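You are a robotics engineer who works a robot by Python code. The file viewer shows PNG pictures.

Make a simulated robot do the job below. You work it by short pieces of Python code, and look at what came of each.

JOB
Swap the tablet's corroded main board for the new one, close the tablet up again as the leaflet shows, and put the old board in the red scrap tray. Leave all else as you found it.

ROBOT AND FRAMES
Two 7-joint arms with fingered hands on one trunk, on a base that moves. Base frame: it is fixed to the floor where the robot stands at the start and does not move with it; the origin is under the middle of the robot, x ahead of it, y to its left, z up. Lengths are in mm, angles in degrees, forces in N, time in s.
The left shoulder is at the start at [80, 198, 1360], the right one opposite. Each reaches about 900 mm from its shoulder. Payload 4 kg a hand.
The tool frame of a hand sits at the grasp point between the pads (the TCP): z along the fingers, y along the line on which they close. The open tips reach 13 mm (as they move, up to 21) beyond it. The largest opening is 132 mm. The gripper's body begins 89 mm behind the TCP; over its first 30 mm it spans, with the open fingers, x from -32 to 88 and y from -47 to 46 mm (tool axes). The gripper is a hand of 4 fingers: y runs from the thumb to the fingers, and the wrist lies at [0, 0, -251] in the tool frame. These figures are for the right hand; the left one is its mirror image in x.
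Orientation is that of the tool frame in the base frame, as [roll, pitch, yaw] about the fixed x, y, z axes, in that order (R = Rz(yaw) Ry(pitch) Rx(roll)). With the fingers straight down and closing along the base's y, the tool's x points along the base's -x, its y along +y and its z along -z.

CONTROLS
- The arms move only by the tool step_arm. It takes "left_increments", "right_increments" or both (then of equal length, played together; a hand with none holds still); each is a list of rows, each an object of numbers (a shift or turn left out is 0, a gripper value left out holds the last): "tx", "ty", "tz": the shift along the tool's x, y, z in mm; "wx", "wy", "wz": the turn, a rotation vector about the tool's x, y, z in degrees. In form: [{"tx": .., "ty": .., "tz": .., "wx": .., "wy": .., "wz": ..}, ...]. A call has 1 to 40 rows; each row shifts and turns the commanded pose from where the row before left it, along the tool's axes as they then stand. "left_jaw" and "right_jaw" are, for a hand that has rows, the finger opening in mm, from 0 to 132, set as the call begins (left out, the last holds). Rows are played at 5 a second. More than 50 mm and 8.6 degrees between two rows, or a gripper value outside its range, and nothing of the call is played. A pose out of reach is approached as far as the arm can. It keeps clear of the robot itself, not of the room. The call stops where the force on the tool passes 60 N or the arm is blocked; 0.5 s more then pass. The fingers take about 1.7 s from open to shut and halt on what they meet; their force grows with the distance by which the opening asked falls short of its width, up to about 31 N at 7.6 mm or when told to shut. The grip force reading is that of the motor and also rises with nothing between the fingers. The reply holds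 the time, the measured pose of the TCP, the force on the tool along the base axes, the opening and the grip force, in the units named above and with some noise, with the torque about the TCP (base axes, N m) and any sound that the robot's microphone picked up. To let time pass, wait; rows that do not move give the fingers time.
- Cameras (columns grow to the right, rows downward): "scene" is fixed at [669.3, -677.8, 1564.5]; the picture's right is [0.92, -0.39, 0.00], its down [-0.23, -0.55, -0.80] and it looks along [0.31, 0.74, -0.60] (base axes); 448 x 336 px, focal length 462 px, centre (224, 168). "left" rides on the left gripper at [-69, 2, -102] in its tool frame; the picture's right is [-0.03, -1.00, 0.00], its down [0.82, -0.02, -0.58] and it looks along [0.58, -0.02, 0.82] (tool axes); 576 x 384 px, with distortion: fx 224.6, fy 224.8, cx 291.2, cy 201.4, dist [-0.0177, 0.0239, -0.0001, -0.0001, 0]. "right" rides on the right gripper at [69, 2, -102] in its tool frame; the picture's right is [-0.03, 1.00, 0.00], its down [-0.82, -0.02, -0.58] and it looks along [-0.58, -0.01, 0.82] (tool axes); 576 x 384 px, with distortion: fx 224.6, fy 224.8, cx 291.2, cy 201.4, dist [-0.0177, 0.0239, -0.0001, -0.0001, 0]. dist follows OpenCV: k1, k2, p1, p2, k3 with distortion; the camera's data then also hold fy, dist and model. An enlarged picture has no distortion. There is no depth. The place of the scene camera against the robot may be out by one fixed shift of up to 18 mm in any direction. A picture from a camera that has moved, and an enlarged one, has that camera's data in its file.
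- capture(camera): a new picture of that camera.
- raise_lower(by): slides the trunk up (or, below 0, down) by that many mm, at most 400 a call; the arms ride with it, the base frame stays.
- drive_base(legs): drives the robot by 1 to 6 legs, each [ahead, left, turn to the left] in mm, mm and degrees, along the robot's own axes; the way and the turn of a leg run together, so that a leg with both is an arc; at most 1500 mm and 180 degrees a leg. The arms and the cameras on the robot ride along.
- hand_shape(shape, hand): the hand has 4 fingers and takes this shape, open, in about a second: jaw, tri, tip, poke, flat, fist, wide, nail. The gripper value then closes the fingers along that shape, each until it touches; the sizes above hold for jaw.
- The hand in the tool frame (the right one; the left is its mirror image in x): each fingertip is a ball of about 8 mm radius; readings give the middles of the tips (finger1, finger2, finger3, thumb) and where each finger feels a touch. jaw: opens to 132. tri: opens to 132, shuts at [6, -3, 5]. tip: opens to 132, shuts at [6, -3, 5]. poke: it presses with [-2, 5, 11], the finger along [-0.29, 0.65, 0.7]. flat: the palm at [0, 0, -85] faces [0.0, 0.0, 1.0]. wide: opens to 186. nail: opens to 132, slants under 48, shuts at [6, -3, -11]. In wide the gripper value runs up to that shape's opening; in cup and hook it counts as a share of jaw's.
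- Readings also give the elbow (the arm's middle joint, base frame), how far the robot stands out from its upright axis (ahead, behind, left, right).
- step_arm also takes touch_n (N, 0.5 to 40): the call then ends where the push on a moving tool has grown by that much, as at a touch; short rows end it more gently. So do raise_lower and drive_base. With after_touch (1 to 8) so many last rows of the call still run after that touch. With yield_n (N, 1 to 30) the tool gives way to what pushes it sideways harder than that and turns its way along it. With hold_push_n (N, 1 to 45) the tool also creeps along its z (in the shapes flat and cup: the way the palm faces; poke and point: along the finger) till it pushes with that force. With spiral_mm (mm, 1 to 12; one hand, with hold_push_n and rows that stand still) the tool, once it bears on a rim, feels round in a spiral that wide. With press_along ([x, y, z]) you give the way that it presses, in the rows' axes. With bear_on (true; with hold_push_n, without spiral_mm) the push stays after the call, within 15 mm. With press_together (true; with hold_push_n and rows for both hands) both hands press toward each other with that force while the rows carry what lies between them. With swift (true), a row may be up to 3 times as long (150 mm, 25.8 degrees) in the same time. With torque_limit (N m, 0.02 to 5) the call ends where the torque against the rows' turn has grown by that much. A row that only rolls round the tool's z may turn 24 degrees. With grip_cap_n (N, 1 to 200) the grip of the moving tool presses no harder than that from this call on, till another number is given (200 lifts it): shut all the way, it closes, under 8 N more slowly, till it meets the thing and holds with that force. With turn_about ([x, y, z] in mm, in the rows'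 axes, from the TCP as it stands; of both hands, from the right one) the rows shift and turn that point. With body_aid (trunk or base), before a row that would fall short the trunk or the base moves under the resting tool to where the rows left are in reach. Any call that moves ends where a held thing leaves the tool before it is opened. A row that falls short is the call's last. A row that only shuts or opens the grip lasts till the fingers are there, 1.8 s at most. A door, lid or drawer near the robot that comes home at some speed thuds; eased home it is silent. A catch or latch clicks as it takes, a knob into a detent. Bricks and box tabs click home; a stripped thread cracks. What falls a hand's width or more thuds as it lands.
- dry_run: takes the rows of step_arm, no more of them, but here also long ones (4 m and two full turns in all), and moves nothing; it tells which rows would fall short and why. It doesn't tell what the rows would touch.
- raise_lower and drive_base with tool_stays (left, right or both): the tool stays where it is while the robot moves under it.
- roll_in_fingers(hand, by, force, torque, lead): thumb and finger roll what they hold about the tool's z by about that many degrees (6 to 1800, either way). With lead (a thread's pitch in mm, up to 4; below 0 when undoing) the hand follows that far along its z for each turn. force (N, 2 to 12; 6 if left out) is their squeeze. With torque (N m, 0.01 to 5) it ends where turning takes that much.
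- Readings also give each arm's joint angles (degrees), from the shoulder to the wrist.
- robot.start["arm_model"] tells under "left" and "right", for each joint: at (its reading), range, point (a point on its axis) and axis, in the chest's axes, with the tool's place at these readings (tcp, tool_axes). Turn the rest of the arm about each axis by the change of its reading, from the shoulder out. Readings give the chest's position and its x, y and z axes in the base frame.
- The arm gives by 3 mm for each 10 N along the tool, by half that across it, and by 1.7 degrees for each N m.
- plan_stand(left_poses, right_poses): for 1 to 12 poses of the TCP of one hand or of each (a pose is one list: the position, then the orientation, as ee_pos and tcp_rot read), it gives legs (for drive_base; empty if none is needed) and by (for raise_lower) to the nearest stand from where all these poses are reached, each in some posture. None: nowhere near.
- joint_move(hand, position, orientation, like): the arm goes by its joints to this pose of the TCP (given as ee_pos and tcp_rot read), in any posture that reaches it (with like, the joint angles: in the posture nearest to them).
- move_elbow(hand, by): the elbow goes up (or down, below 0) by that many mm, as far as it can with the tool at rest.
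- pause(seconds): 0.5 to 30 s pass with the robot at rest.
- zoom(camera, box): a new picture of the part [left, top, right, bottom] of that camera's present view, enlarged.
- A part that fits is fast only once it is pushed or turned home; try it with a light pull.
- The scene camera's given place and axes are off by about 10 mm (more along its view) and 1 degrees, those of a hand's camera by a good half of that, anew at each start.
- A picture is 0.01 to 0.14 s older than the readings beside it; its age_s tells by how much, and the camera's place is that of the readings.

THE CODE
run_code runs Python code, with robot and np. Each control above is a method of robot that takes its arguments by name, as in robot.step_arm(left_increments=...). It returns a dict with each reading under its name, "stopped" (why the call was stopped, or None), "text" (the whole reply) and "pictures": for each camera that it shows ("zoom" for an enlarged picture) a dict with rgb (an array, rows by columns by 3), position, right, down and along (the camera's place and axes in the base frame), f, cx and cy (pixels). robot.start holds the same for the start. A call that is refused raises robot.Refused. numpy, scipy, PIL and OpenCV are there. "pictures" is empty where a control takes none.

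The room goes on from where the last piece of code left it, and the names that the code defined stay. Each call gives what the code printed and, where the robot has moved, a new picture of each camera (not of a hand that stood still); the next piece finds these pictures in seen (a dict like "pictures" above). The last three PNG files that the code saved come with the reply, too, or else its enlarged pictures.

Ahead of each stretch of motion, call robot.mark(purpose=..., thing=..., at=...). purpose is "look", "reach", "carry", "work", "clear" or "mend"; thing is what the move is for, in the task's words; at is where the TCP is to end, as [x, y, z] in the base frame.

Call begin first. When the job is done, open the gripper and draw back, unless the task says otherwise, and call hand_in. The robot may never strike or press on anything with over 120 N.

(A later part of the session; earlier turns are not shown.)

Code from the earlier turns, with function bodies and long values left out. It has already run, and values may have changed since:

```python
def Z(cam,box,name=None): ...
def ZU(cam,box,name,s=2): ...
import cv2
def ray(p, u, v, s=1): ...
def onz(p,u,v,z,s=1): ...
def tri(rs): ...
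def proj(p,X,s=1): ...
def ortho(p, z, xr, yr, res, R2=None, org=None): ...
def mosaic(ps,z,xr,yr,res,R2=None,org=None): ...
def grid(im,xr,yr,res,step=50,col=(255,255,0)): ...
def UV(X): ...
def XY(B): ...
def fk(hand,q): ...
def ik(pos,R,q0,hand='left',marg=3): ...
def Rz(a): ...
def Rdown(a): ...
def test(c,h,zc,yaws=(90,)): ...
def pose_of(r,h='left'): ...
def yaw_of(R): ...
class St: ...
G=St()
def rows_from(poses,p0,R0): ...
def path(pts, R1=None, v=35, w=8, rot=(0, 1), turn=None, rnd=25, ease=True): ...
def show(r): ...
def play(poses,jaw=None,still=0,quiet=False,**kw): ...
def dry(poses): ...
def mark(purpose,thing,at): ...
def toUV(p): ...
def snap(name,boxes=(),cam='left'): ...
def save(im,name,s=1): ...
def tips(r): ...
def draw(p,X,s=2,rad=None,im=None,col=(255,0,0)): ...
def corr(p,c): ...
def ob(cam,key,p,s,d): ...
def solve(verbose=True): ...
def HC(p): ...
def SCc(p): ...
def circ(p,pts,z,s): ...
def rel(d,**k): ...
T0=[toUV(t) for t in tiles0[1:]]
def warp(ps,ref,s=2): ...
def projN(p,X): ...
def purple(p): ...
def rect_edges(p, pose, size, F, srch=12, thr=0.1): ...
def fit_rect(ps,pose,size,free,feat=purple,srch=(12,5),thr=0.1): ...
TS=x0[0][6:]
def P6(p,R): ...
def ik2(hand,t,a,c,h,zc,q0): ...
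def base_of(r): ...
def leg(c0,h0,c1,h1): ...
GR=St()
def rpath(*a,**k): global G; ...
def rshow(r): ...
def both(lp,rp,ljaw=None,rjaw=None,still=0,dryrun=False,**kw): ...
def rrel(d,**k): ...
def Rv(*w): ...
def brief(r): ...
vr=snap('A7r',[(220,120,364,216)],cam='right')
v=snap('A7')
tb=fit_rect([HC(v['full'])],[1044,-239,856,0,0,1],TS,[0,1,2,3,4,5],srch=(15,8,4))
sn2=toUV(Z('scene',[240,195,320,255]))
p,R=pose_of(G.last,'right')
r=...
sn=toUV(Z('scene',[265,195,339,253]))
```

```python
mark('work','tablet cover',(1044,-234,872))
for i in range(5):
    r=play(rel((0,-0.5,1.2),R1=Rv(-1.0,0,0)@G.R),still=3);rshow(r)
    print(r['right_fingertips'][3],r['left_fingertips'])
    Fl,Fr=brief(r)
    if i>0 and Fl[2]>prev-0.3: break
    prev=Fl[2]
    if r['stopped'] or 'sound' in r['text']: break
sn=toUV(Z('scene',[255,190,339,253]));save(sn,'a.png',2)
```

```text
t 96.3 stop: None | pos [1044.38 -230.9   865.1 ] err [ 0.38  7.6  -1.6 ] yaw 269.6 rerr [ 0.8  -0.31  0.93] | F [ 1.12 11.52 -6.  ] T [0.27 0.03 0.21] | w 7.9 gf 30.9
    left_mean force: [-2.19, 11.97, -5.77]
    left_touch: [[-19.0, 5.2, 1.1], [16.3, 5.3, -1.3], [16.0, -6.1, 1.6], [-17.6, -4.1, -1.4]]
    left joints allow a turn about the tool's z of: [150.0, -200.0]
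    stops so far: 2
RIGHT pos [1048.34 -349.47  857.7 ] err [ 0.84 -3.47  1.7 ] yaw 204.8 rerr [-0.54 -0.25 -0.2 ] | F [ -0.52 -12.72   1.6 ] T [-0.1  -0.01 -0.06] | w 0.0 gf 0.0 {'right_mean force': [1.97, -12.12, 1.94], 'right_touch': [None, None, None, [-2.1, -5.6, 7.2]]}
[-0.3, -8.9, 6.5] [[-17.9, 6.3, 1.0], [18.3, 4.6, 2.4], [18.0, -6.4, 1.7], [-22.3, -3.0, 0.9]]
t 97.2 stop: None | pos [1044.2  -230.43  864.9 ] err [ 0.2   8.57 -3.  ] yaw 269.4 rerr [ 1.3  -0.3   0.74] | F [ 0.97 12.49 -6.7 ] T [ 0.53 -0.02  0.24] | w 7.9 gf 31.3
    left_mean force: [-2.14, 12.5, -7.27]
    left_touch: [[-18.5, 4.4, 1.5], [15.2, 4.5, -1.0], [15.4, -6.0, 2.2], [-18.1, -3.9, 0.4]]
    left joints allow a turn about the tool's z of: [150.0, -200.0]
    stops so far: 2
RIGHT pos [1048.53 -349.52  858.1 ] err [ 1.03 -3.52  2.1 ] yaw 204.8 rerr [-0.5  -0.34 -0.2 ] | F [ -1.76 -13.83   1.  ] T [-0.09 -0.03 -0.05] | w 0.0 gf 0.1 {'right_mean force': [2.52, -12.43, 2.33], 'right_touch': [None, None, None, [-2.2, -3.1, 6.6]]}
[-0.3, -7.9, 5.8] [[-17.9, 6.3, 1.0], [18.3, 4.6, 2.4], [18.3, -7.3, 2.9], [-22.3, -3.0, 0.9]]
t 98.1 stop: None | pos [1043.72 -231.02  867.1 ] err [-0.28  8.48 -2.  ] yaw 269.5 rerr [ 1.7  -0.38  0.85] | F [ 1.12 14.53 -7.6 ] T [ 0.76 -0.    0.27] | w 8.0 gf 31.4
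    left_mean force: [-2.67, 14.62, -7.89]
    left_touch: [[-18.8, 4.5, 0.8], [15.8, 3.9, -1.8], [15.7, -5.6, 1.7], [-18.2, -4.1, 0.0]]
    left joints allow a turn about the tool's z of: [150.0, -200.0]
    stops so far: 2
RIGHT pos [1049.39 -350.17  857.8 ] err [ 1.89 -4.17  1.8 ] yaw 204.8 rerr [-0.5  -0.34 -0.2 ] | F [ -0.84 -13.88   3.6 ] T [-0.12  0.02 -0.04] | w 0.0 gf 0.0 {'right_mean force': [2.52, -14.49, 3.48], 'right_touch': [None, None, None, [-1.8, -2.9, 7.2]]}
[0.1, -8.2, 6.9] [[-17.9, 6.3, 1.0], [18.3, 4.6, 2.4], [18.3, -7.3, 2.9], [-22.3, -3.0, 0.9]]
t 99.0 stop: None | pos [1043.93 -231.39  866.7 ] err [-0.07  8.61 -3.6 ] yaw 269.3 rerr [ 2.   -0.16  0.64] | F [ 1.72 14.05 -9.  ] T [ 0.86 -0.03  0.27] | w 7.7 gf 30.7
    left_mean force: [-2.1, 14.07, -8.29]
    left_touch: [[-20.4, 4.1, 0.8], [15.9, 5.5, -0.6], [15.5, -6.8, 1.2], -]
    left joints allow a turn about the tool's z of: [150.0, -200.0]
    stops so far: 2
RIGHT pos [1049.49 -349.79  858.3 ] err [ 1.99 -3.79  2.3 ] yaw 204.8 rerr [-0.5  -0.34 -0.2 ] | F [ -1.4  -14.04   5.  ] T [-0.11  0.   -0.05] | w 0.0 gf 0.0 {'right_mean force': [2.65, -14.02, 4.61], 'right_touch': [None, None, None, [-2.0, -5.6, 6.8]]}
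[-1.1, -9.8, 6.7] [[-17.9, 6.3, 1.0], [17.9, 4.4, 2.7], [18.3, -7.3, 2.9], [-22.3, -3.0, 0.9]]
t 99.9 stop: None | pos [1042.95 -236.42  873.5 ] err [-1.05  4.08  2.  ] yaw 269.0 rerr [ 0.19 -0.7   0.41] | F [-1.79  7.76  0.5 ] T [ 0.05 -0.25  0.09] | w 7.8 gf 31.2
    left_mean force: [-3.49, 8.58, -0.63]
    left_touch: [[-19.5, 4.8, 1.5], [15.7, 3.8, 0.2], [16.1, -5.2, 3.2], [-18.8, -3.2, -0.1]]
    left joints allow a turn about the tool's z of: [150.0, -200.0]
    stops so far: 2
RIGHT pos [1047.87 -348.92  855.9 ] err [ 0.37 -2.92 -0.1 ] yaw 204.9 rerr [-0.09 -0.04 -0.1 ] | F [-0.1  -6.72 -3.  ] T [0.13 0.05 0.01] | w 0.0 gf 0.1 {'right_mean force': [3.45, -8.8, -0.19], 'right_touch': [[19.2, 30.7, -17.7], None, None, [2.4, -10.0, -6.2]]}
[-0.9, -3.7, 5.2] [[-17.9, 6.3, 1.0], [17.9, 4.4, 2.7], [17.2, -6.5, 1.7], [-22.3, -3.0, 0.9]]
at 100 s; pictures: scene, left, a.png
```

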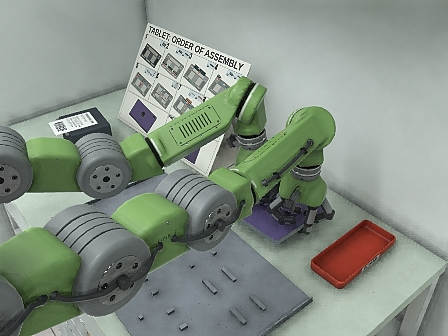

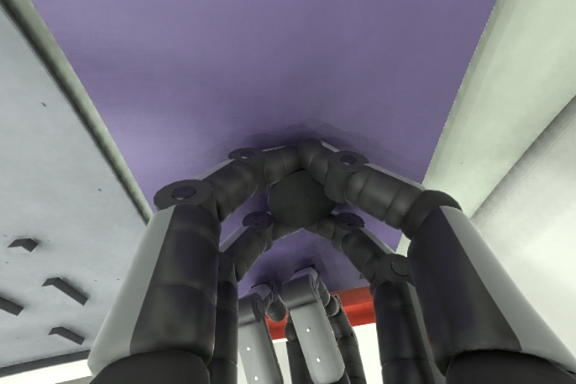

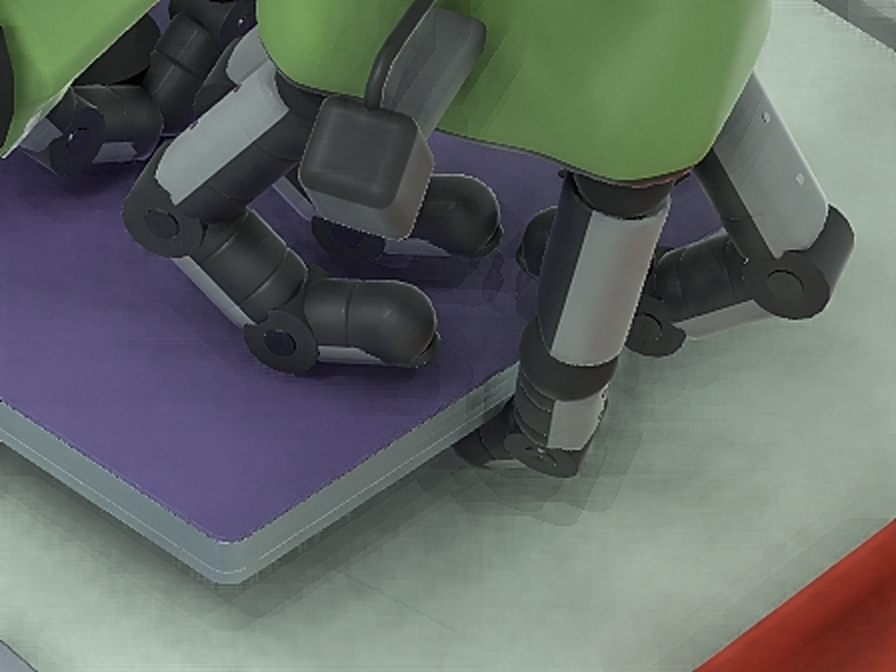

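```python
robot.mark(purpose='mend',thing='tablet',at=XY((1047,-385,860)).tolist())
r=both(None,rpath([GR.p+[0,-20,1],GR.p+[0,-40,6]],v=10))
r=play(path([(1044,-238,866.5)],Rv(5.0,0,0)@G.R,v=4,w=1.5,ease=False),still=3)
v=snap('A8')
tb=fit_rect([HC(v['full'])],[1044,-236,857,0,0,1],TS,[0,1,2,3,4,5],srch=(15,8,4));print(tb)
sn=toUV(Z('scene',[225,170,345,258]));save(sn,'a.png',2)
```

```text
t 101.4 stop: None | pos [1042.11 -237.22  871.6 ] err [-1.89  3.28  0.1 ] yaw 268.8 rerr [ 0.69 -0.62  0.19] | F [-0.24  2.14 -1.3 ] T [ 0.58 -0.36 -0.02] | w 7.8 gf 30.8
    left_touch: [[-19.3, 5.1, 0.9], [16.1, 5.0, -0.9], [16.0, -5.5, 2.6], -]
    right joints allow a turn about the tool's z of: [140.0, -210.0]
    stops so far: 2
RIGHT pos [1049.03 -384.01  864.4 ] err [1.53 1.99 2.4 ] yaw 205.0 rerr [-0.05 -0.13 -0.  ] | F [ 0.1   1.11 -0.1 ] T [ 0.04 -0.    0.  ] | w 0.0 gf 0.0 {}
t 103.0 stop: None | pos [1042.52 -236.09  866.4 ] err [-1.48  1.91 -0.1 ] yaw 268.7 rerr [ 0.1  -0.12  0.03] | F [ 0.14 -0.97 -4.8 ] T [ 0.08 -0.05 -0.05] | w 7.6 gf 31.1
    left_mean force: [-0.09, -0.32, -3.69]
    left_touch: [[-18.2, 4.5, 0.8], [16.3, 3.0, -0.1], [15.8, -6.7, 2.5], -]
    left joints allow a turn about the tool's z of: [150.0, -200.0]
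    stops so far: 2
(array([1042.57, -236.62,  857.54,    0.12,    2.45,    1.56,  163.03,  246.63]), 68, 0.04986356819151892)
at 103 s; pictures: scene, right, left, a.png
```

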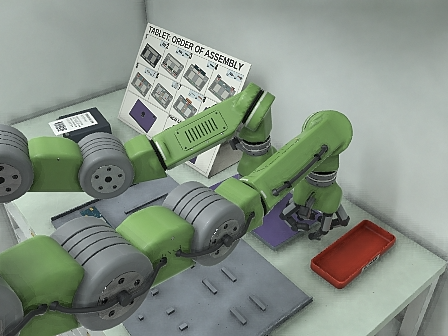

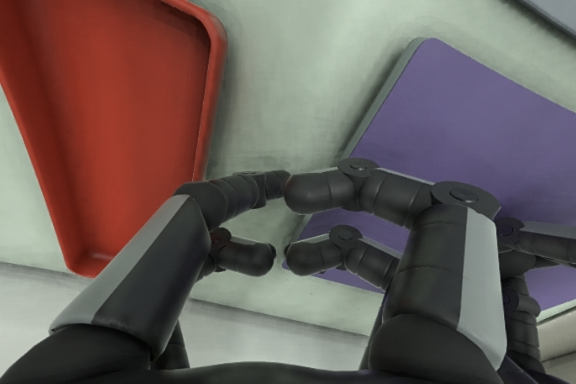

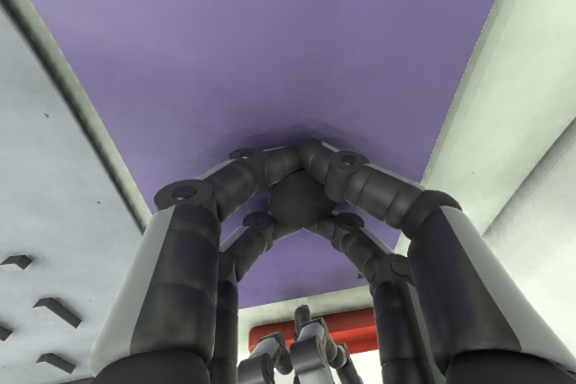

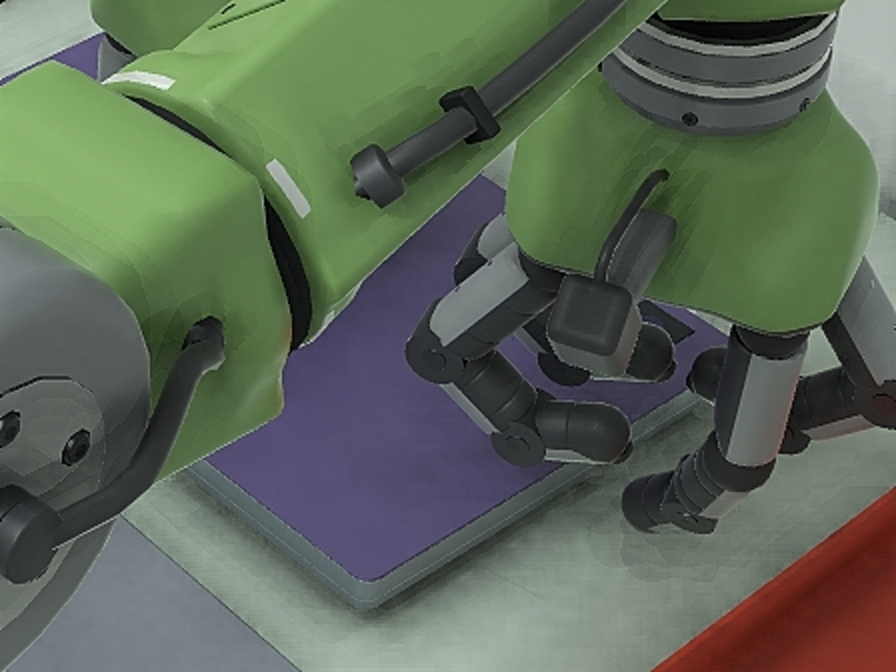

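```python
mark('mend','tablet cover knob (grip anew)',(1043,-237,864))
r=play(path([G.p+[0,0,-6.5]],Rv(0.3,-2.0,0)@G.R,v=2,w=0.7,ease=False),still=2)
r=play(rel((0,0,3),v=1,ease=False),jaw=48,still=2)
v=snap('A9',[(192,120,408,264)]);save(v['z'][0],'a.png',2)
tb=fit_rect([HC(v['full'])],[1044,-237,852,0,0,1],TS,[0,1,2,3,4,5],srch=(15,8,4));print(tb)
sn=toUV(Z('scene',[225,170,345,258]));save(sn,'b.png',2)
print(fit_rect([SCc(sn)],[1044,-237,852.8,0,0,1],TS,[0,1,5],srch=(15,8,4)))
print(tips(G.last),G.R)
```

```text
t 104.2 stop: None | pos [1042.25 -235.6   861.5 ] err [-1.75  2.4   1.5 ] yaw 268.8 rerr [ 0.15 -0.43  0.17] | F [ 0.05  0.19 -2.2 ] T [ 0.07 -0.17  0.03] | w 7.6 gf 30.8
    left_mean force: [-0.73, -0.2, -1.74]
    left_touch: [[-19.1, 5.4, 0.8], [16.0, 3.9, 0.1], [16.3, -6.6, 2.8], -]
    left joints allow a turn about the tool's z of: [150.0, -200.0]
    stops so far: 2
t 105.7 stop: None | pos [1045.7 -235.1  870.2] err [1.7 2.9 7.2] yaw 268.7 rerr [ 0.23 -1.23  0.08] | F [ 7.83 -0.2   9.3 ] T [ 0.14 -0.17 -0.04] | w 49.8 gf 0.1
    left_mean force: [5.31, 1.22, 8.07]
    left_touch: [[-18.3, 33.7, 6.5], [15.2, 34.3, 6.8], -, -]
    left joints allow a turn about the tool's z of: [150.0, -200.0]
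    stops so far: 2
numpy/_core/fromnumeric.py:3860: RuntimeWarning: Mean of empty slice.
  return _methods._mean(a, axis=axis, dtype=dtype,
numpy/_core/_methods.py:144: RuntimeWarning: invalid value encountered in scalar divide
  ret = ret.dtype.type(ret / rcount)
(array([1052.43,  -34.54,  912.39,  -37.28,  -33.48,   27.78,  163.03,  246.63]), 0, nan)
(array([1043.89, -235.94,  852.8 ,    0.  ,    0.  ,    0.95,  163.03,  246.63]), 34, 0.0849726866372307)
[[1014.6  -217.33  859.91]
 [1013.   -252.7   860.87]
 [1077.77 -254.42  871.24]
 [1078.77 -218.04  870.86]] [[-0.02 -0.99  0.16]
 [-1.    0.02 -0.02]
 [ 0.02 -0.16 -0.99]]
at 106 s; pictures: scene, left, a.png, b.png
```

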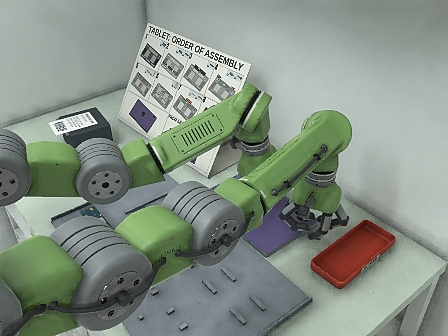

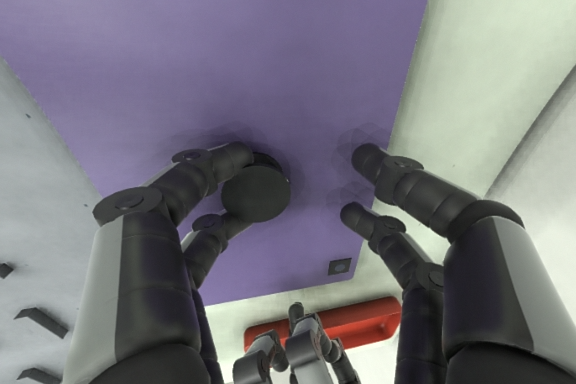

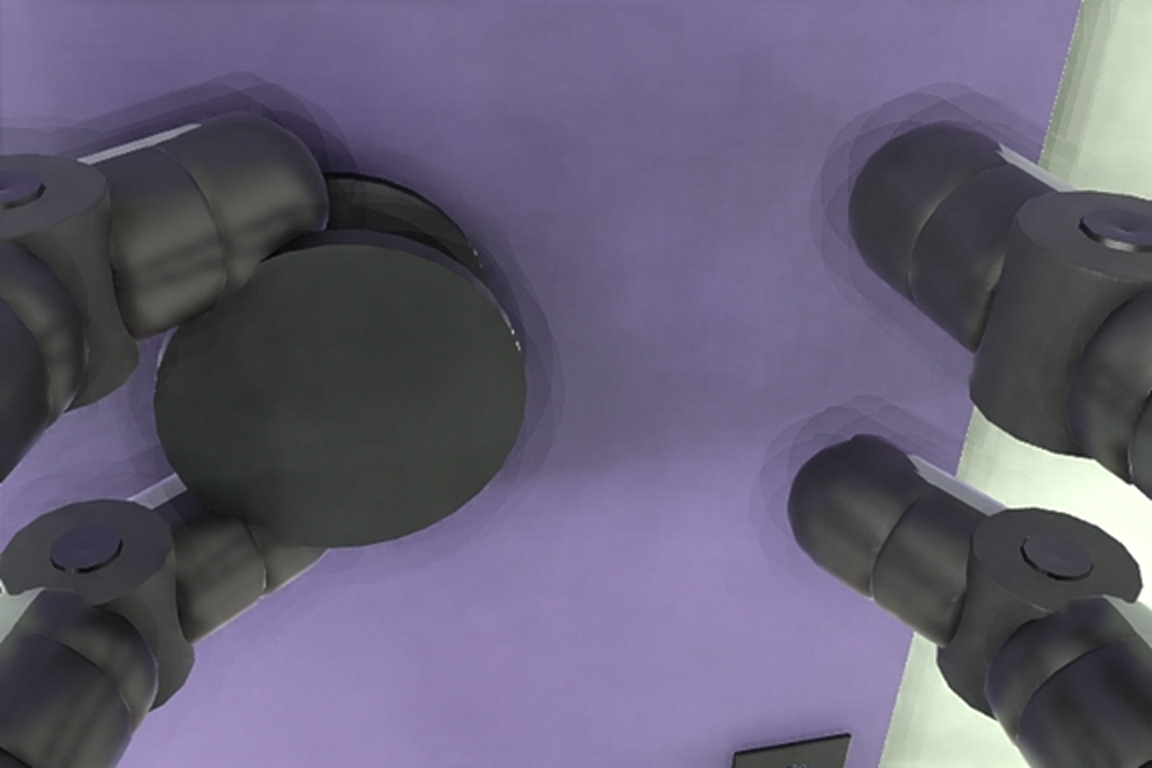

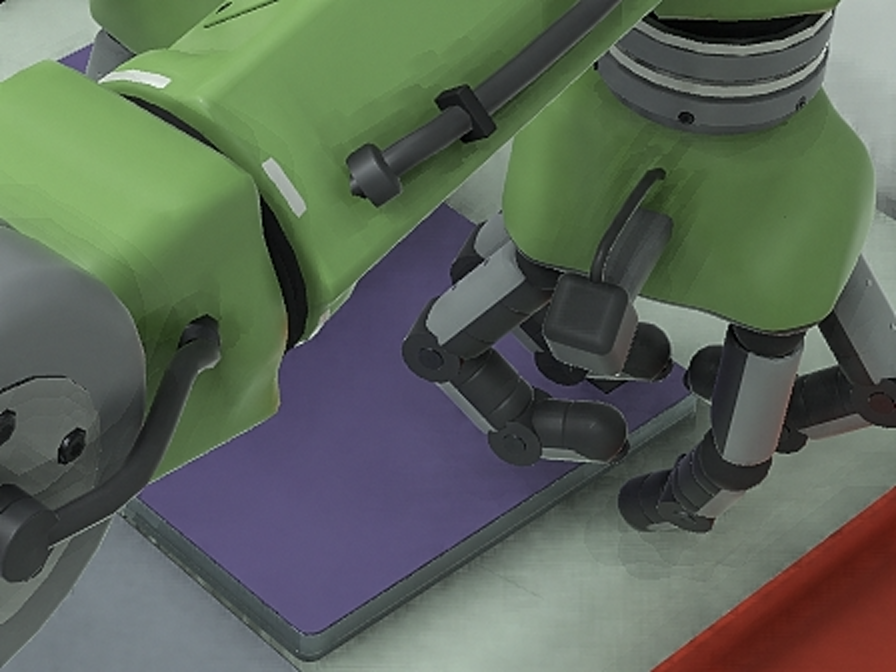

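```python
print(fit_rect([HC(v['full'])],[1022,-236,852,0,0,1],TS,[0,1,2,3,4,5],srch=(15,8,4)))
print(fit_rect([SCc(sn)],[1022,-236,852.8,0,0,1],TS,[0,1,5],srch=(15,8,4)))
print(circ(HC(v['z'][0]),[(155,395),(526,390),(350,246),(335,547)],869.8,2))
n=toUV(Z('scene',[225,250,321,322]));save(np.hstack([warp(T0,n,1),n['rgb']]),'a.png',1.4)
```

```text
(array([1022.48, -236.19,  852.48,    0.4 ,   -0.3 ,    0.82,  163.03,  246.63]), 70, 0.06903594328465261)
(array([1021.96, -236.3 ,  852.8 ,    0.  ,    0.  ,    0.97,  163.03,  246.63]), 54, 0.0878913769197521)
(array([1022.49, -236.59]), np.float64(36.07568361010229))
at 106 s; pictures: a.png
```

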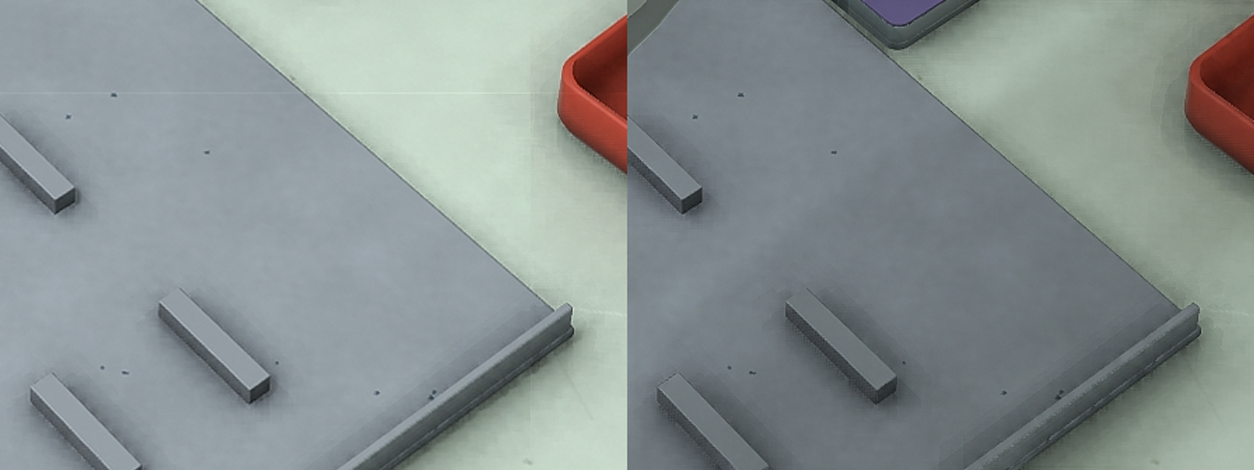

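```python
R1=Rv(0,-1.5,0)@Rdown(270.9)
r=play(path([G.p+[0,0,5],(1033,-237,868.5),(1023,-237,866)],R1,v=4,w=1.6,rot=(0.3,1),rnd=3),still=2)
v=snap('A10',[(192,120,408,264)]);save(v['z'][0],'a.png',2)
print(fit_rect([HC(v['full'])],[1022,-236,852,0,0,1],TS,[0,1,2,3,4,5],srch=(15,8,4)));print(tips(G.last))
```

```text
t 108.8 stop: None | pos [1022.59 -235.75  867.9 ] err [-0.41  1.25  1.9 ] yaw 271.2 rerr [-0.08  0.1   0.3 ] | F [1.47 0.42 3.2 ] T [ 0.    0.09 -0.04] | w 48.5 gf 0.1
    left_mean force: [0.78, 0.48, 3.43]
    left_touch: [[-19.8, 30.8, 14.4], [17.1, 31.8, 13.2], -, -]
    left joints allow a turn about the tool's z of: [150.0, -200.0]
    stops so far: 2
(array([1022.37, -238.7 ,  851.12,    0.86,   -0.4 ,    0.72,  163.03,  246.63]), 75, 0.09077258046610451)
[[ 990.34 -218.43  862.39]
 [ 990.39 -254.84  863.23]
 [1055.19 -253.68  863.62]
 [1054.62 -217.28  863.66]]
at 109 s; pictures: scene, left, a.png
```

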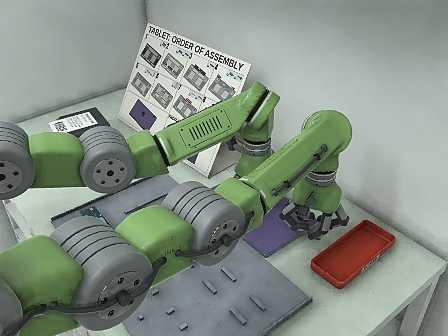

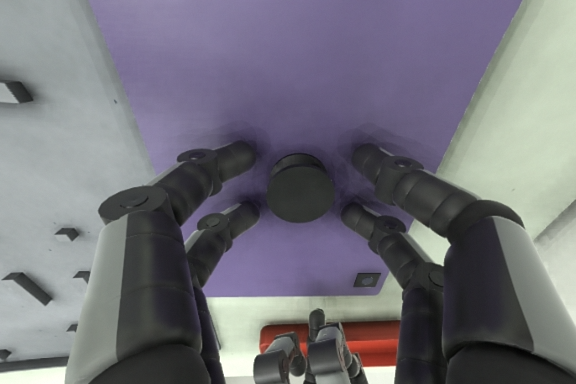

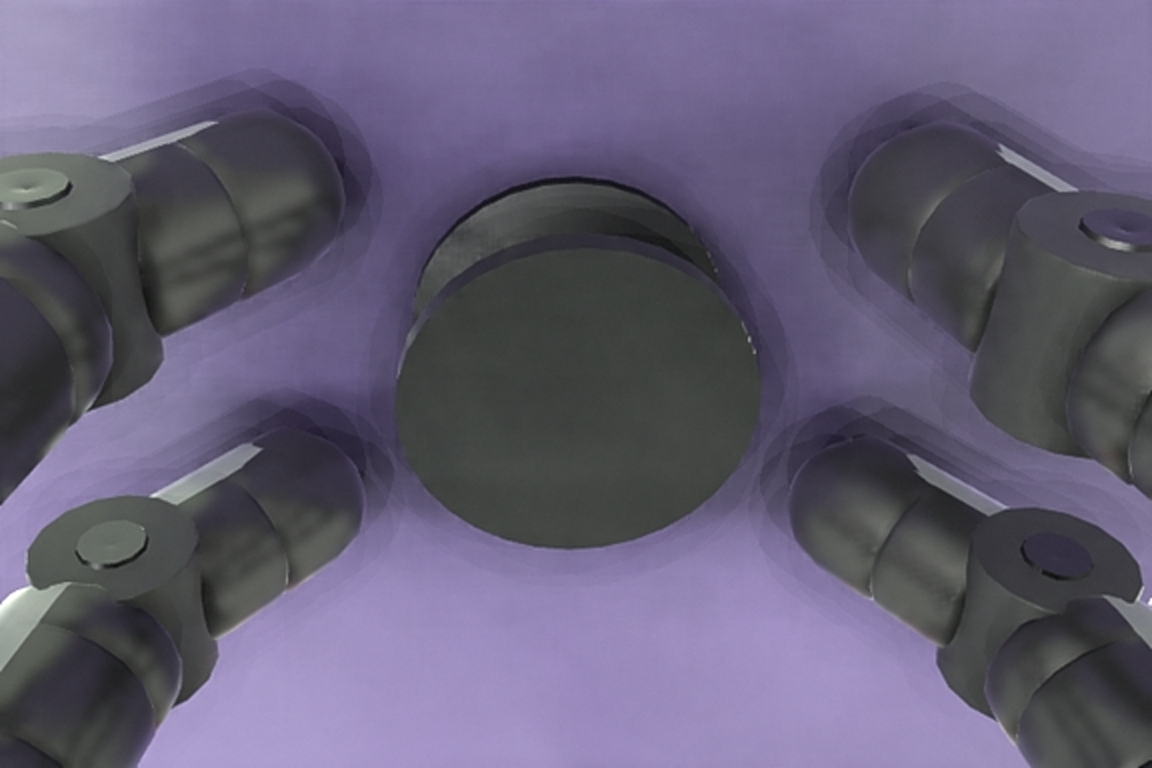

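```python
mark('work','tablet cover knob',(1022.5,-237,864))
r=play(rel((0,-0.5,-3),v=0.8,ease=False),jaw=0,grip_cap_n=14,still=5)
print(r['left_fingertips'])
v=snap('A11',[(192,120,408,264)]);save(v['z'][0],'a.png',2)
print(fit_rect([HC(v['full'])],[1022,-236,852,0,0,1],TS,[0,1,2,3,4,5],srch=(15,8,4)))
sn=toUV(Z('scene',[240,205,320,265]));save(sn,'b.png',2)
```

```text
t 112.0 stop: None | pos [1022.19 -237.19  865.2 ] err [-0.81  0.31  2.2 ] yaw 271.0 rerr [-0.47 -0.11  0.1 ] | F [ 2.86 -2.04  3.2 ] T [-0.2   0.01 -0.1 ] | w 11.2 gf 13.6
    left_mean force: [1.46, -0.43, 5.84]
    left_touch: [[-14.7, 12.8, -1.0], [15.3, 6.4, 6.9], [15.4, -6.1, 4.8], [-15.0, -8.7, 0.1]]
    left joints allow a turn about the tool's z of: [150.0, -200.0]
    stops so far: 2
[[-18.5, 15.1, 2.0], [18.1, 7.7, 4.3], [17.8, -6.5, 4.7], [-20.0, -10.8, 3.8]]
(array([1022.52, -236.95,  852.13,    0.44,   -0.2 ,    0.37,  163.03,  246.63]), 65, 0.04937710858471311)
at 112 s; pictures: scene, left, a.png, b.png
```

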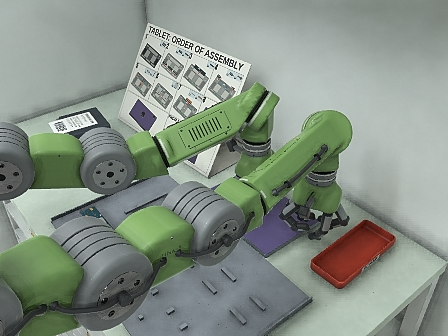

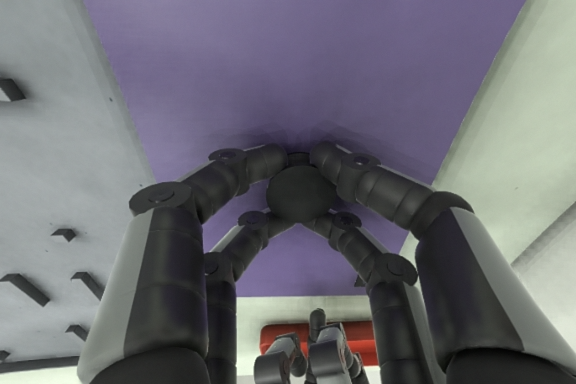

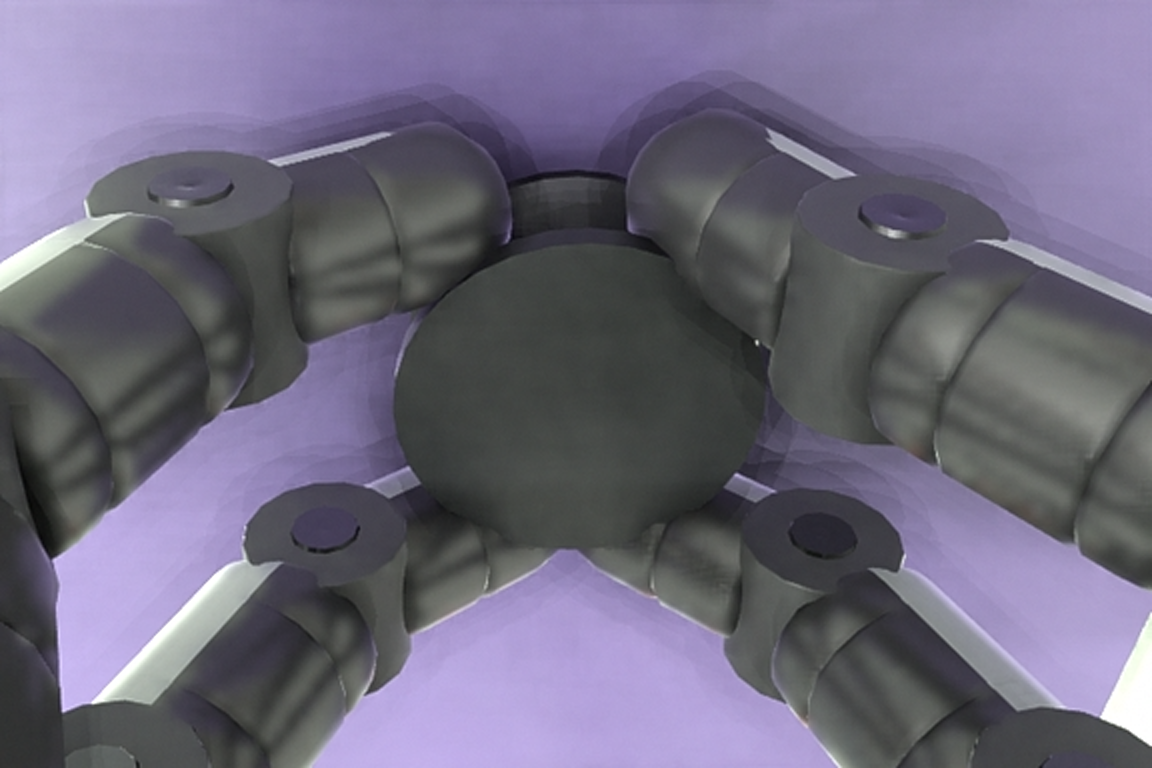

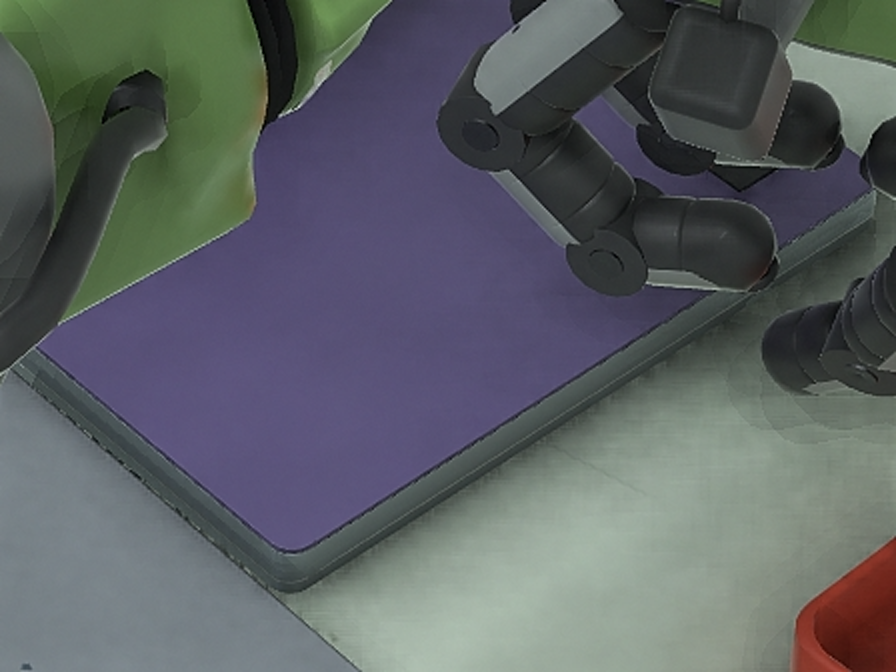

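```python
mark('work','tablet cover',(1022.5,-237,874))
r=play(rel((0.5,0,11),v=3,ease=False),still=4)
print(r['left_fingertips'])
v=snap('A12')
print(fit_rect([HC(v['full'])],[1022,-236,861,0,0,1],TS,[0,1,2,3,4,5],srch=(15,8,4)))
sn=toUV(Z('scene',[240,205,320,265]));save(sn,'b.png',2)
```

```text
t 113.7 stop: None | pos [1022.36 -236.2   872.7 ] err [-1.14  1.3  -1.3 ] yaw 271.1 rerr [-0.18 -0.    0.2 ] | F [-0.16 -0.58 -4.9 ] T [ 0.02  0.   -0.02] | w 10.0 gf 14.2
    left_mean force: [-0.3, 0.41, -4.97]
    left_touch: [[-15.6, 14.0, -0.6], [14.6, 8.2, 4.8], [14.4, -4.2, 4.1], [-16.1, -9.0, 0.2]]
    left joints allow a turn about the tool's z of: [150.0, -200.0]
    stops so far: 2
[[-18.2, 15.6, 3.2], [17.2, 8.0, 5.2], [18.1, -5.0, 4.4], [-20.9, -8.7, 4.2]]
(array([1021.24, -235.43,  859.26,    1.51,   -1.56,    2.32,  163.03,  246.63]), 65, 0.0532429502814874)
at 114 s; pictures: scene, left, b.png
```

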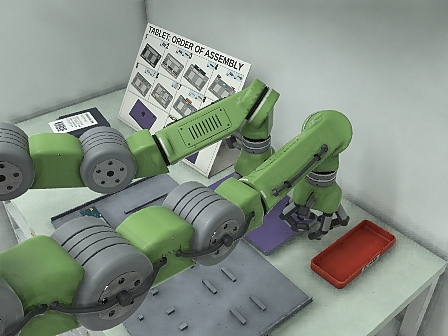

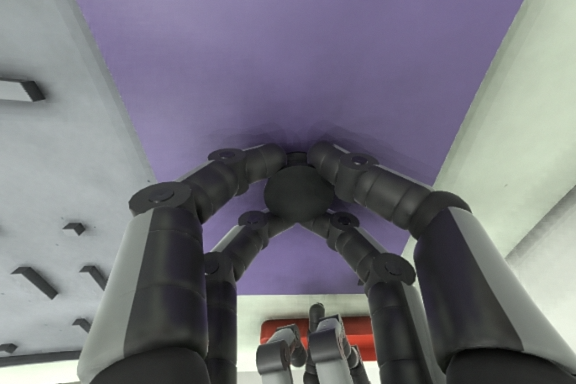

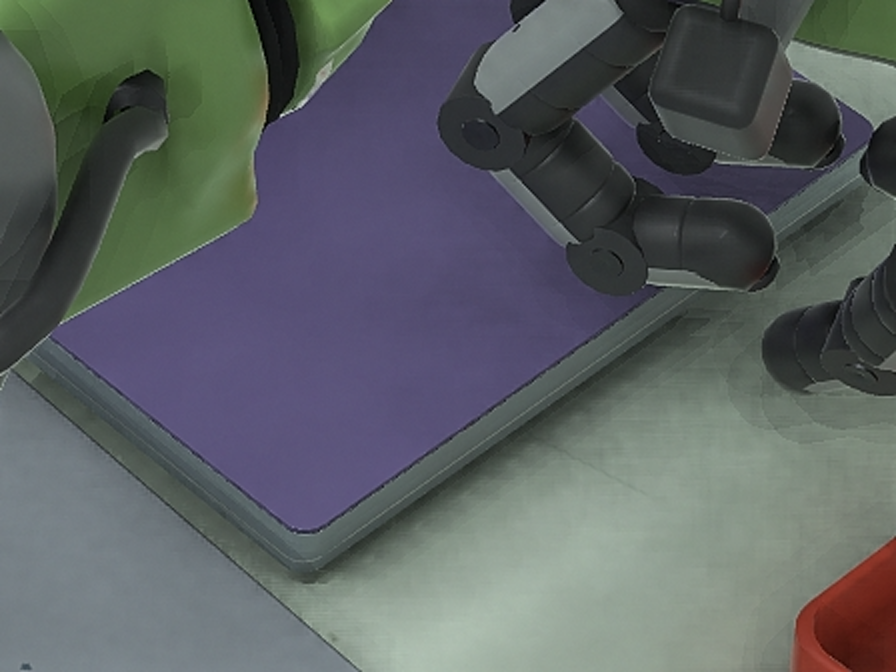

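```python
r=G.last;CH=UV(r['chest position']);print(CH,r['left_joint angles'],r['right_joint angles'],r['trunk travel left (down, up)'])
def ikw(hand,p,R,q0,zc,marg=3):
    ch=np.array([CH[0],CH[1],zc]);q,e=ik(Rz(0.4)@(np.array(p)-ch),Rz(0.4)@R,np.array(q0,float),hand,marg)
    pts=fk(hand,q)[2]@Rz(0.4)+ch
    return q,e,pts
def Rx(a): return Rv(a,0,0)
for zc,tilt,C in [(1290,20,(900,-270,1170)),(1290,15,(900,-290,1160)),(1214,20,(920,-280,1150)),(1290,0,(900,-300,1140))]:
    T=Rx(-tilt);n=T[:,2];C=np.array(C,float)
    q,e,pts=ikw('left',C+13*n,T@Rdown(271),r['left_joint angles'],zc);print(zc,tilt,'L',q.round(),round(e,1),pts[3],pts[5])
    for sgn in (1,-1):
        q=np.array(r['right_joint angles']);W=C-256*n;es=[]
        for a in np.linspace(0,1,9):
            R=Rx(a*(180-tilt) if sgn>0 else -a*(180+tilt))@Rdown(271)
            Wa=(1-a)*np.array([900,-450,1150])+a*W
            q,e,pts=ikw('right',Wa+251*R[:,2],R,q,zc);es.append(round(e))
        print('   R',sgn,q.round(),es,pts[3],pts[5])
```

```text
[ 348.59 -265.62 1210.2 ] [-15.5, 55.9, 7.8, 43.0, 131.1, 132.3, -31.8] [-7.6, 63.9, 2.5, 33.2, 137.1, 123.3, 29.4] [-620.0, 220.0]
1290 20 L [-13.  30.  91.   5. 131. 161. -45.] 8.4 [ 632.67 -116.22 1262.66] [ 893.17 -177.01 1413.66]
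   R 1 [-15.  12. -12. 105. 161. -54. 169.] [0, 0, 22, 84, 140, 198, 255, 90, 130] [ 491.87 -446.13  957.27] [ 785.88 -367.32  998.47]
   R -1 [-13.  22.  16.  41. -60. 119. -57.] [0, 0, 0, 0, 0, 0, 0, 0, 0] [ 614.67 -421.49 1023.36] [ 899.94 -357.66  929.05]
1290 15 L [-17.  33.  87.   5. 125. 161. -44.] 8.3 [ 636.57 -135.73 1264.65] [ 893.61 -218.76 1410.89]
   R 1 [-14.  10. -12. 107. 161. -52. 169.] [0, 0, 27, 91, 148, 208, 267, 97, 146] [ 480.96 -450.64  955.09] [ 777.05 -379.82  995.83]
   R -1 [-13.  25.  11.  39. -59. 126. -61.] [0, 0, 0, 0, 0, 0, 0, 0, 0] [ 620.75 -419.58 1023.68] [ 899.95 -356.33  912.33]
1214 20 L [-13.  43.  81.   5. 132. 161. -43.] 21.7 [ 655.39 -122.96 1218.02] [ 905.53 -182.93 1385.92]
   R 1 [-15.  16. -12. 108. 161. -47. 169.] [0, 0, 2, 67, 129, 189, 96, 93, 125] [ 517.03 -439.32  887.68] [ 803.45 -362.3   967.55]
   R -1 [-11.  16.  46.  16. -61. 120. -57.] [0, 0, 0, 0, 0, 0, 0, 0, 0] [ 634.23 -423.21 1007.2 ] [ 919.94 -367.66  909.05]
1290 0 L [-26.  36.  81.   5. 109. 161. -44.] 19.7 [ 637.14 -170.88 1263.37] [ 886.06 -293.12 1395.48]
   R 1 [-14.   7. -12. 110. 161. -48. 169.] [0, 0, 42, 112, 175, 239, 73, 116, 185] [ 467.46 -454.11  953.04] [ 763.79 -385.04  995.06]
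   R -1 [-19.  46. -12.  28. -71. 161. -92.] [0, 0, 0, 0, 0, 0, 0, 0, 0] [ 659.   -383.21 1056.21] [ 899.3  -300.21  883.82]
at 114 s; pictures: none, as the robot has not moved
```

```python
for zc,tilt,C in [(1400,22,(900,-270,1235)),(1400,22,(930,-270,1235)),(1400,18,(930,-270,1230)),(1400,25,(920,-260,1245))]:
    T=Rx(-tilt);n=T[:,2];C=np.array(C,float)
    for dl in (13,45):
        q,e,pts=ikw('left',C+dl*n,T@Rdown(271),r['left_joint angles'],zc);print(zc,tilt,'L',q.round(),round(e,1),pts[3],pts[5])
    for d in (5,50):
        q,e,pts=ikw('right',C-d*n,Rx(-(180+tilt))@Rdown(271),[-13,22,16,41,-60,119,-57],zc);print('   R',q.round(),round(e,1),pts[3],pts[5])
```

```text
1400 22 L [-12.  23.  87.  14. 133. 161. -46.] 0.0 [ 634.27 -113.23 1337.23] [ 899.99 -170.91 1480.13]
1400 22 L [-10.  27.  92.   5. 133. 161. -47.] 2.1 [ 631.26 -107.34 1365.39] [ 898.18 -158.36 1508.6 ]
   R [-12.  31.   4.  35. -71. 132. -68.] 0.0 [ 632.53 -421.13 1137.97] [ 899.95 -366.02  997.26]
   R [-10.  46. -12.  22. -96. 161. -95.] 5.6 [ 665.54 -423.51 1162.44] [ 892.61 -385.45  959.12]
1400 22 L [-11.  31.  75.  18. 133. 161. -46.] 0.0 [ 662.92 -116.41 1338.5 ] [ 929.99 -170.91 1480.13]
1400 22 L [-10.  36.  79.   8. 133. 161. -48.] 0.0 [ 660.53 -110.39 1370.55] [ 929.99 -158.93 1509.8 ]
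   R [-11.  52. -12.  19. -88. 152. -87.] 3.8 [ 688.06 -413.29 1189.69] [ 924.86 -367.79  999.42]
   R [ -9.  48. -12.  19. -90. 153. -88.] 20.5 [ 676.39 -425.88 1173.47] [ 902.65 -391.75  968.56]
1400 18 L [-13.  33.  75.  15. 128. 161. -47.] 0.0 [ 662.26 -124.35 1345.09] [ 929.99 -188.26 1481.45]
1400 18 L [-12.  38.  79.   6. 128. 161. -48.] 0.0 [ 660.35 -119.33 1377.09] [ 929.98 -178.37 1511.88]
   R [-13.  51. -12.  19. -84. 153. -88.] 10.4 [ 683.39 -406.16 1185.79] [ 915.98 -354.21  992.02]
   R [-11.  47. -12.  19. -86. 154. -88.] 28.0 [ 671.26 -417.46 1169.48] [ 892.9  -375.72  960.94]
1400 25 L [ -9.  28.  81.  15. 137. 161. -47.] 0.0 [ 651.94 -104.8  1341.01] [ 919.99 -148.22 1484.61]
1400 25 L [ -7.  33.  85.   5. 137. 161. -48.] 0.1 [ 649.18  -98.28 1373.02] [ 919.89 -134.67 1513.54]
   R [-11.  36.   2.  31. -73. 131. -67.] 0.0 [ 652.08 -420.04 1153.77] [ 919.95 -368.33 1012.61]
   R [ -9.  49. -12.  19. -95. 155. -91.] 7.7 [ 680.12 -425.38 1177.74] [ 909.75 -390.8   976.7 ]
at 114 s; pictures: none, as the robot has not moved
```

```python
print(G.p,GR.p)
mark('carry','tablet (up, to hold its frame from the screen side)',G.p+[0,0,180])
r=play([],still=2,jaw=0,grip_cap_n=22,quiet=True)
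r=robot.raise_lower(by=180);G.last=r
G.p=G.p+[0,0,180];GR.p=GR.p+[0,0,180];show(r);rshow(r);print(UV(r['chest position']),r['left_fingertips'])
G.p=pose_of(r)[0];GR.p=pose_of(r,'right')[0]
v=snap('Z0')
tb=fit_rect([HC(v['full'])],[G.p[0]-1,G.p[1],G.p[2]-13,1.5,-1,2],TS,[0,1,2,3,4,5],srch=(15,8,4));print(tb)
def smooth(n,e0=0.2,e1=0.2):
    t=(np.arange(n)+.5)/n;v=np.minimum(1,np.minimum(t/max(e0,1e-6),(1-t)/max(e1,1e-6)));v=np.maximum(v,0.25);s=np.cumsum(v);return s/s[-1]
W0=GR.p-251*GR.R[:,2]
def flip(W0,W1,r0,r1,y0,y1,n,**k):
    out=[]
    for s in smooth(n,**k):
        R=Rx(-(r0+(r1-r0)*s))@Rdown(y0+(y1-y0)*s);W=W0+(np.array(W1)-W0)*s
        out.append((W+251*R[:,2],R))
    return out
rpA=flip(W0,(890,-450,1110),0,105,205,270,19)
both(None,rpA,dryrun=True)
```

```text
[1023.5 -237.5  874. ] [1047.5 -386.   862. ]
t 117.1 stop: None | pos [1022.59 -234.61 1052.8 ] err [-0.91  2.89 -1.2 ] yaw 271.1 rerr [-0.18 -0.    0.2 ] | F [-0.35  0.62 -3.9 ] T [-0.01 -0.02 -0.02] | w 7.4 gf 22.1
    left_touch: [[-15.7, 12.2, -0.9], [15.0, 6.6, 5.1], [15.4, -2.9, 1.5], [-16.8, -7.1, 0.7]]
    stops so far: 2
RIGHT pos [1050.2  -385.78 1042.4 ] err [2.7  0.22 0.4 ] yaw 205.0 rerr [-0.22  0.01  0.  ] | F [-0.14  0.25  0.5 ] T [-0.04  0.01 -0.01] | w 0.0 gf 0.0 {}
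[ 351.26 -266.88 1390.1 ] [[-18.3, 14.1, 2.5], [18.0, 6.9, 4.0], [18.1, -3.2, 3.7], [-21.3, -5.4, 2.4]]
(array([1021.16, -220.82, 1042.14,   -0.47,    2.18,    6.34,  163.03,  246.63]), 51, 0.10935106574496734)
19 every row is in reach
right fingertips at the last pose, as now bent (base frame): [[1020.0, -397.0, 1185.0], [1023.0, -406.0, 1150.0], [1044.0, -400.0, 1150.0], [1042.0, -434.0, 1177.0]]
at 117 s; pictures: scene, right, left
```

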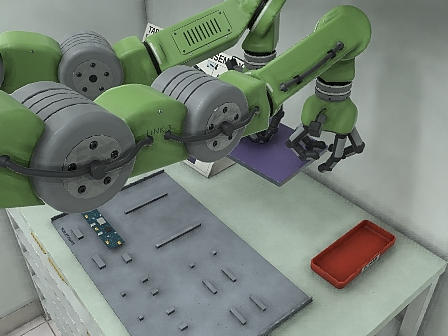

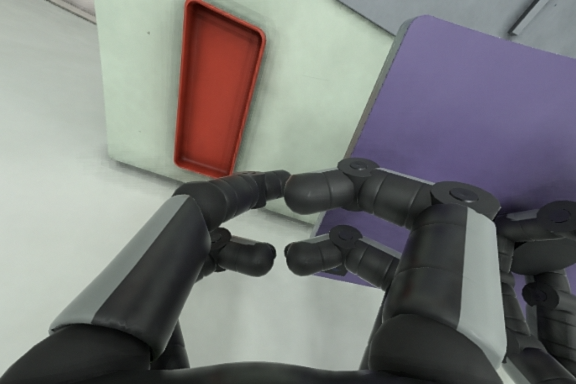

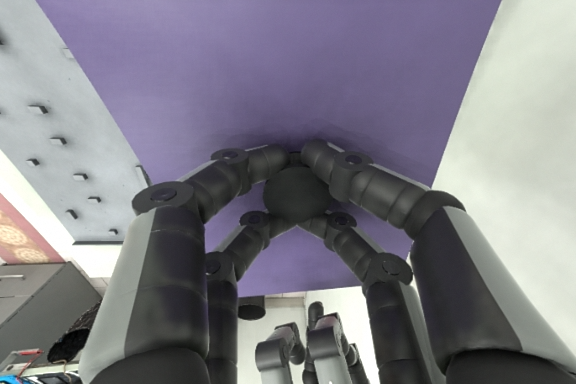

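```python
tb=fit_rect([HC(v['full'])],[G.p[0]-1,G.p[1],G.p[2]-11,0,1,6.3],TS,[0,1,2,3,4,5],srch=(8,4));print(tb)
Rt=Rv(*tb[0][3:6]);Rt=Rv(-0.5,0.35,0)@Rt
rel_R=G.R.T@Rt;rel_p=G.R.T@(tb[0][:3]-G.p);print(rel_p)
Tz=Rx(-25);nZ=Tz[:,2];CZ=np.array([885,-262,1237.])
RL=Tz@rel_R.T;pL=CZ-RL@rel_p;print(pL)
lpA=path([G.p+[-25,0,25],(945,-232,1140)],Rx(-5)@rel_R.T,v=8)
both(lpA,rpA,dryrun=True)
```

```text
(array([ 986.  , -242.1 , 1196.59,   10.65,   52.68,   33.24,  163.03,  246.63]), 14, 4.748207354270303e-12)
[   6.98   32.93 -144.7 ]
[1007.05 -343.26 1213.1 ]
19 every row is in reach
left fingertips at the last pose, as now bent (base frame): [[972.0, 47.0, 1128.0], [967.0, 11.0, 1133.0], [972.0, 10.0, 1141.0], [983.0, 47.0, 1145.0]]
right fingertips at the last pose, as now bent (base frame): [[1020.0, -397.0, 1185.0], [1023.0, -406.0, 1150.0], [1044.0, -400.0, 1150.0], [1042.0, -434.0, 1177.0]]
at 117 s; pictures: scene
```

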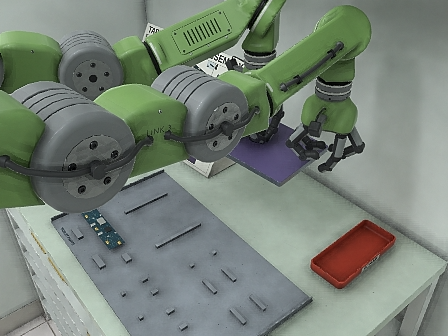

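```python
def drawrect(p,x,s=1,im=None):
    R=Rv(*x[3:6]);L,W=x[6]/2,x[7]/2
    if im is None: im=cv2.resize(p['rgb'],None,fx=s,fy=s,interpolation=cv2.INTER_CUBIC)
    c=[(L,W),(L,-W),(-L,-W),(-L,W),(L,W)]
    for a,b in zip(c[:-1],c[1:]):
        P=np.array([x[:3]+R@np.r_[np.array(a)*(1-t)+np.array(b)*t,0] for t in np.linspace(0,1,60)])
        P=P[(P-p['position'])@p['along']>20]
        for u in projN(p,P)*s:
            if abs(u).max()<5000: cv2.circle(im,(int(u[0]),int(u[1])),1,(255,255,0),-1)
    return im
v=snap('Z0',[(216,240,396,360),(30,0,230,170),(380,0,560,200)])
sn=toUV(Z('scene',[215,115,315,190]))
x=np.r_[1021.5,-234,1042,0,1.5,6.3]
ps_=[HC(q) for q in v['z']]
tb=fit_rect(ps_,x,TS,[0,1,2,3,4,5],srch=(40,15,6),thr=0.06);print(tb)
print(fit_rect([SCc(sn)],tb[0][:6],TS,[0,1,5],srch=(15,6),thr=0.06))
save(drawrect(HC(v['full']),tb[0],2),'a.png');save(drawrect(SCc(sn),tb[0],2),'b.png')
```

```text
(array([1021.59, -234.95, 1040.56,    2.97,    0.06,    8.87,  163.03,  246.63]), 58, 0.030791645550759916)
(array([1022.58, -230.94, 1040.56,    2.97,    0.06,    9.19,  163.03,  246.63]), 56, 0.08541541809998629)
at 117 s; pictures: a.png, b.png
```

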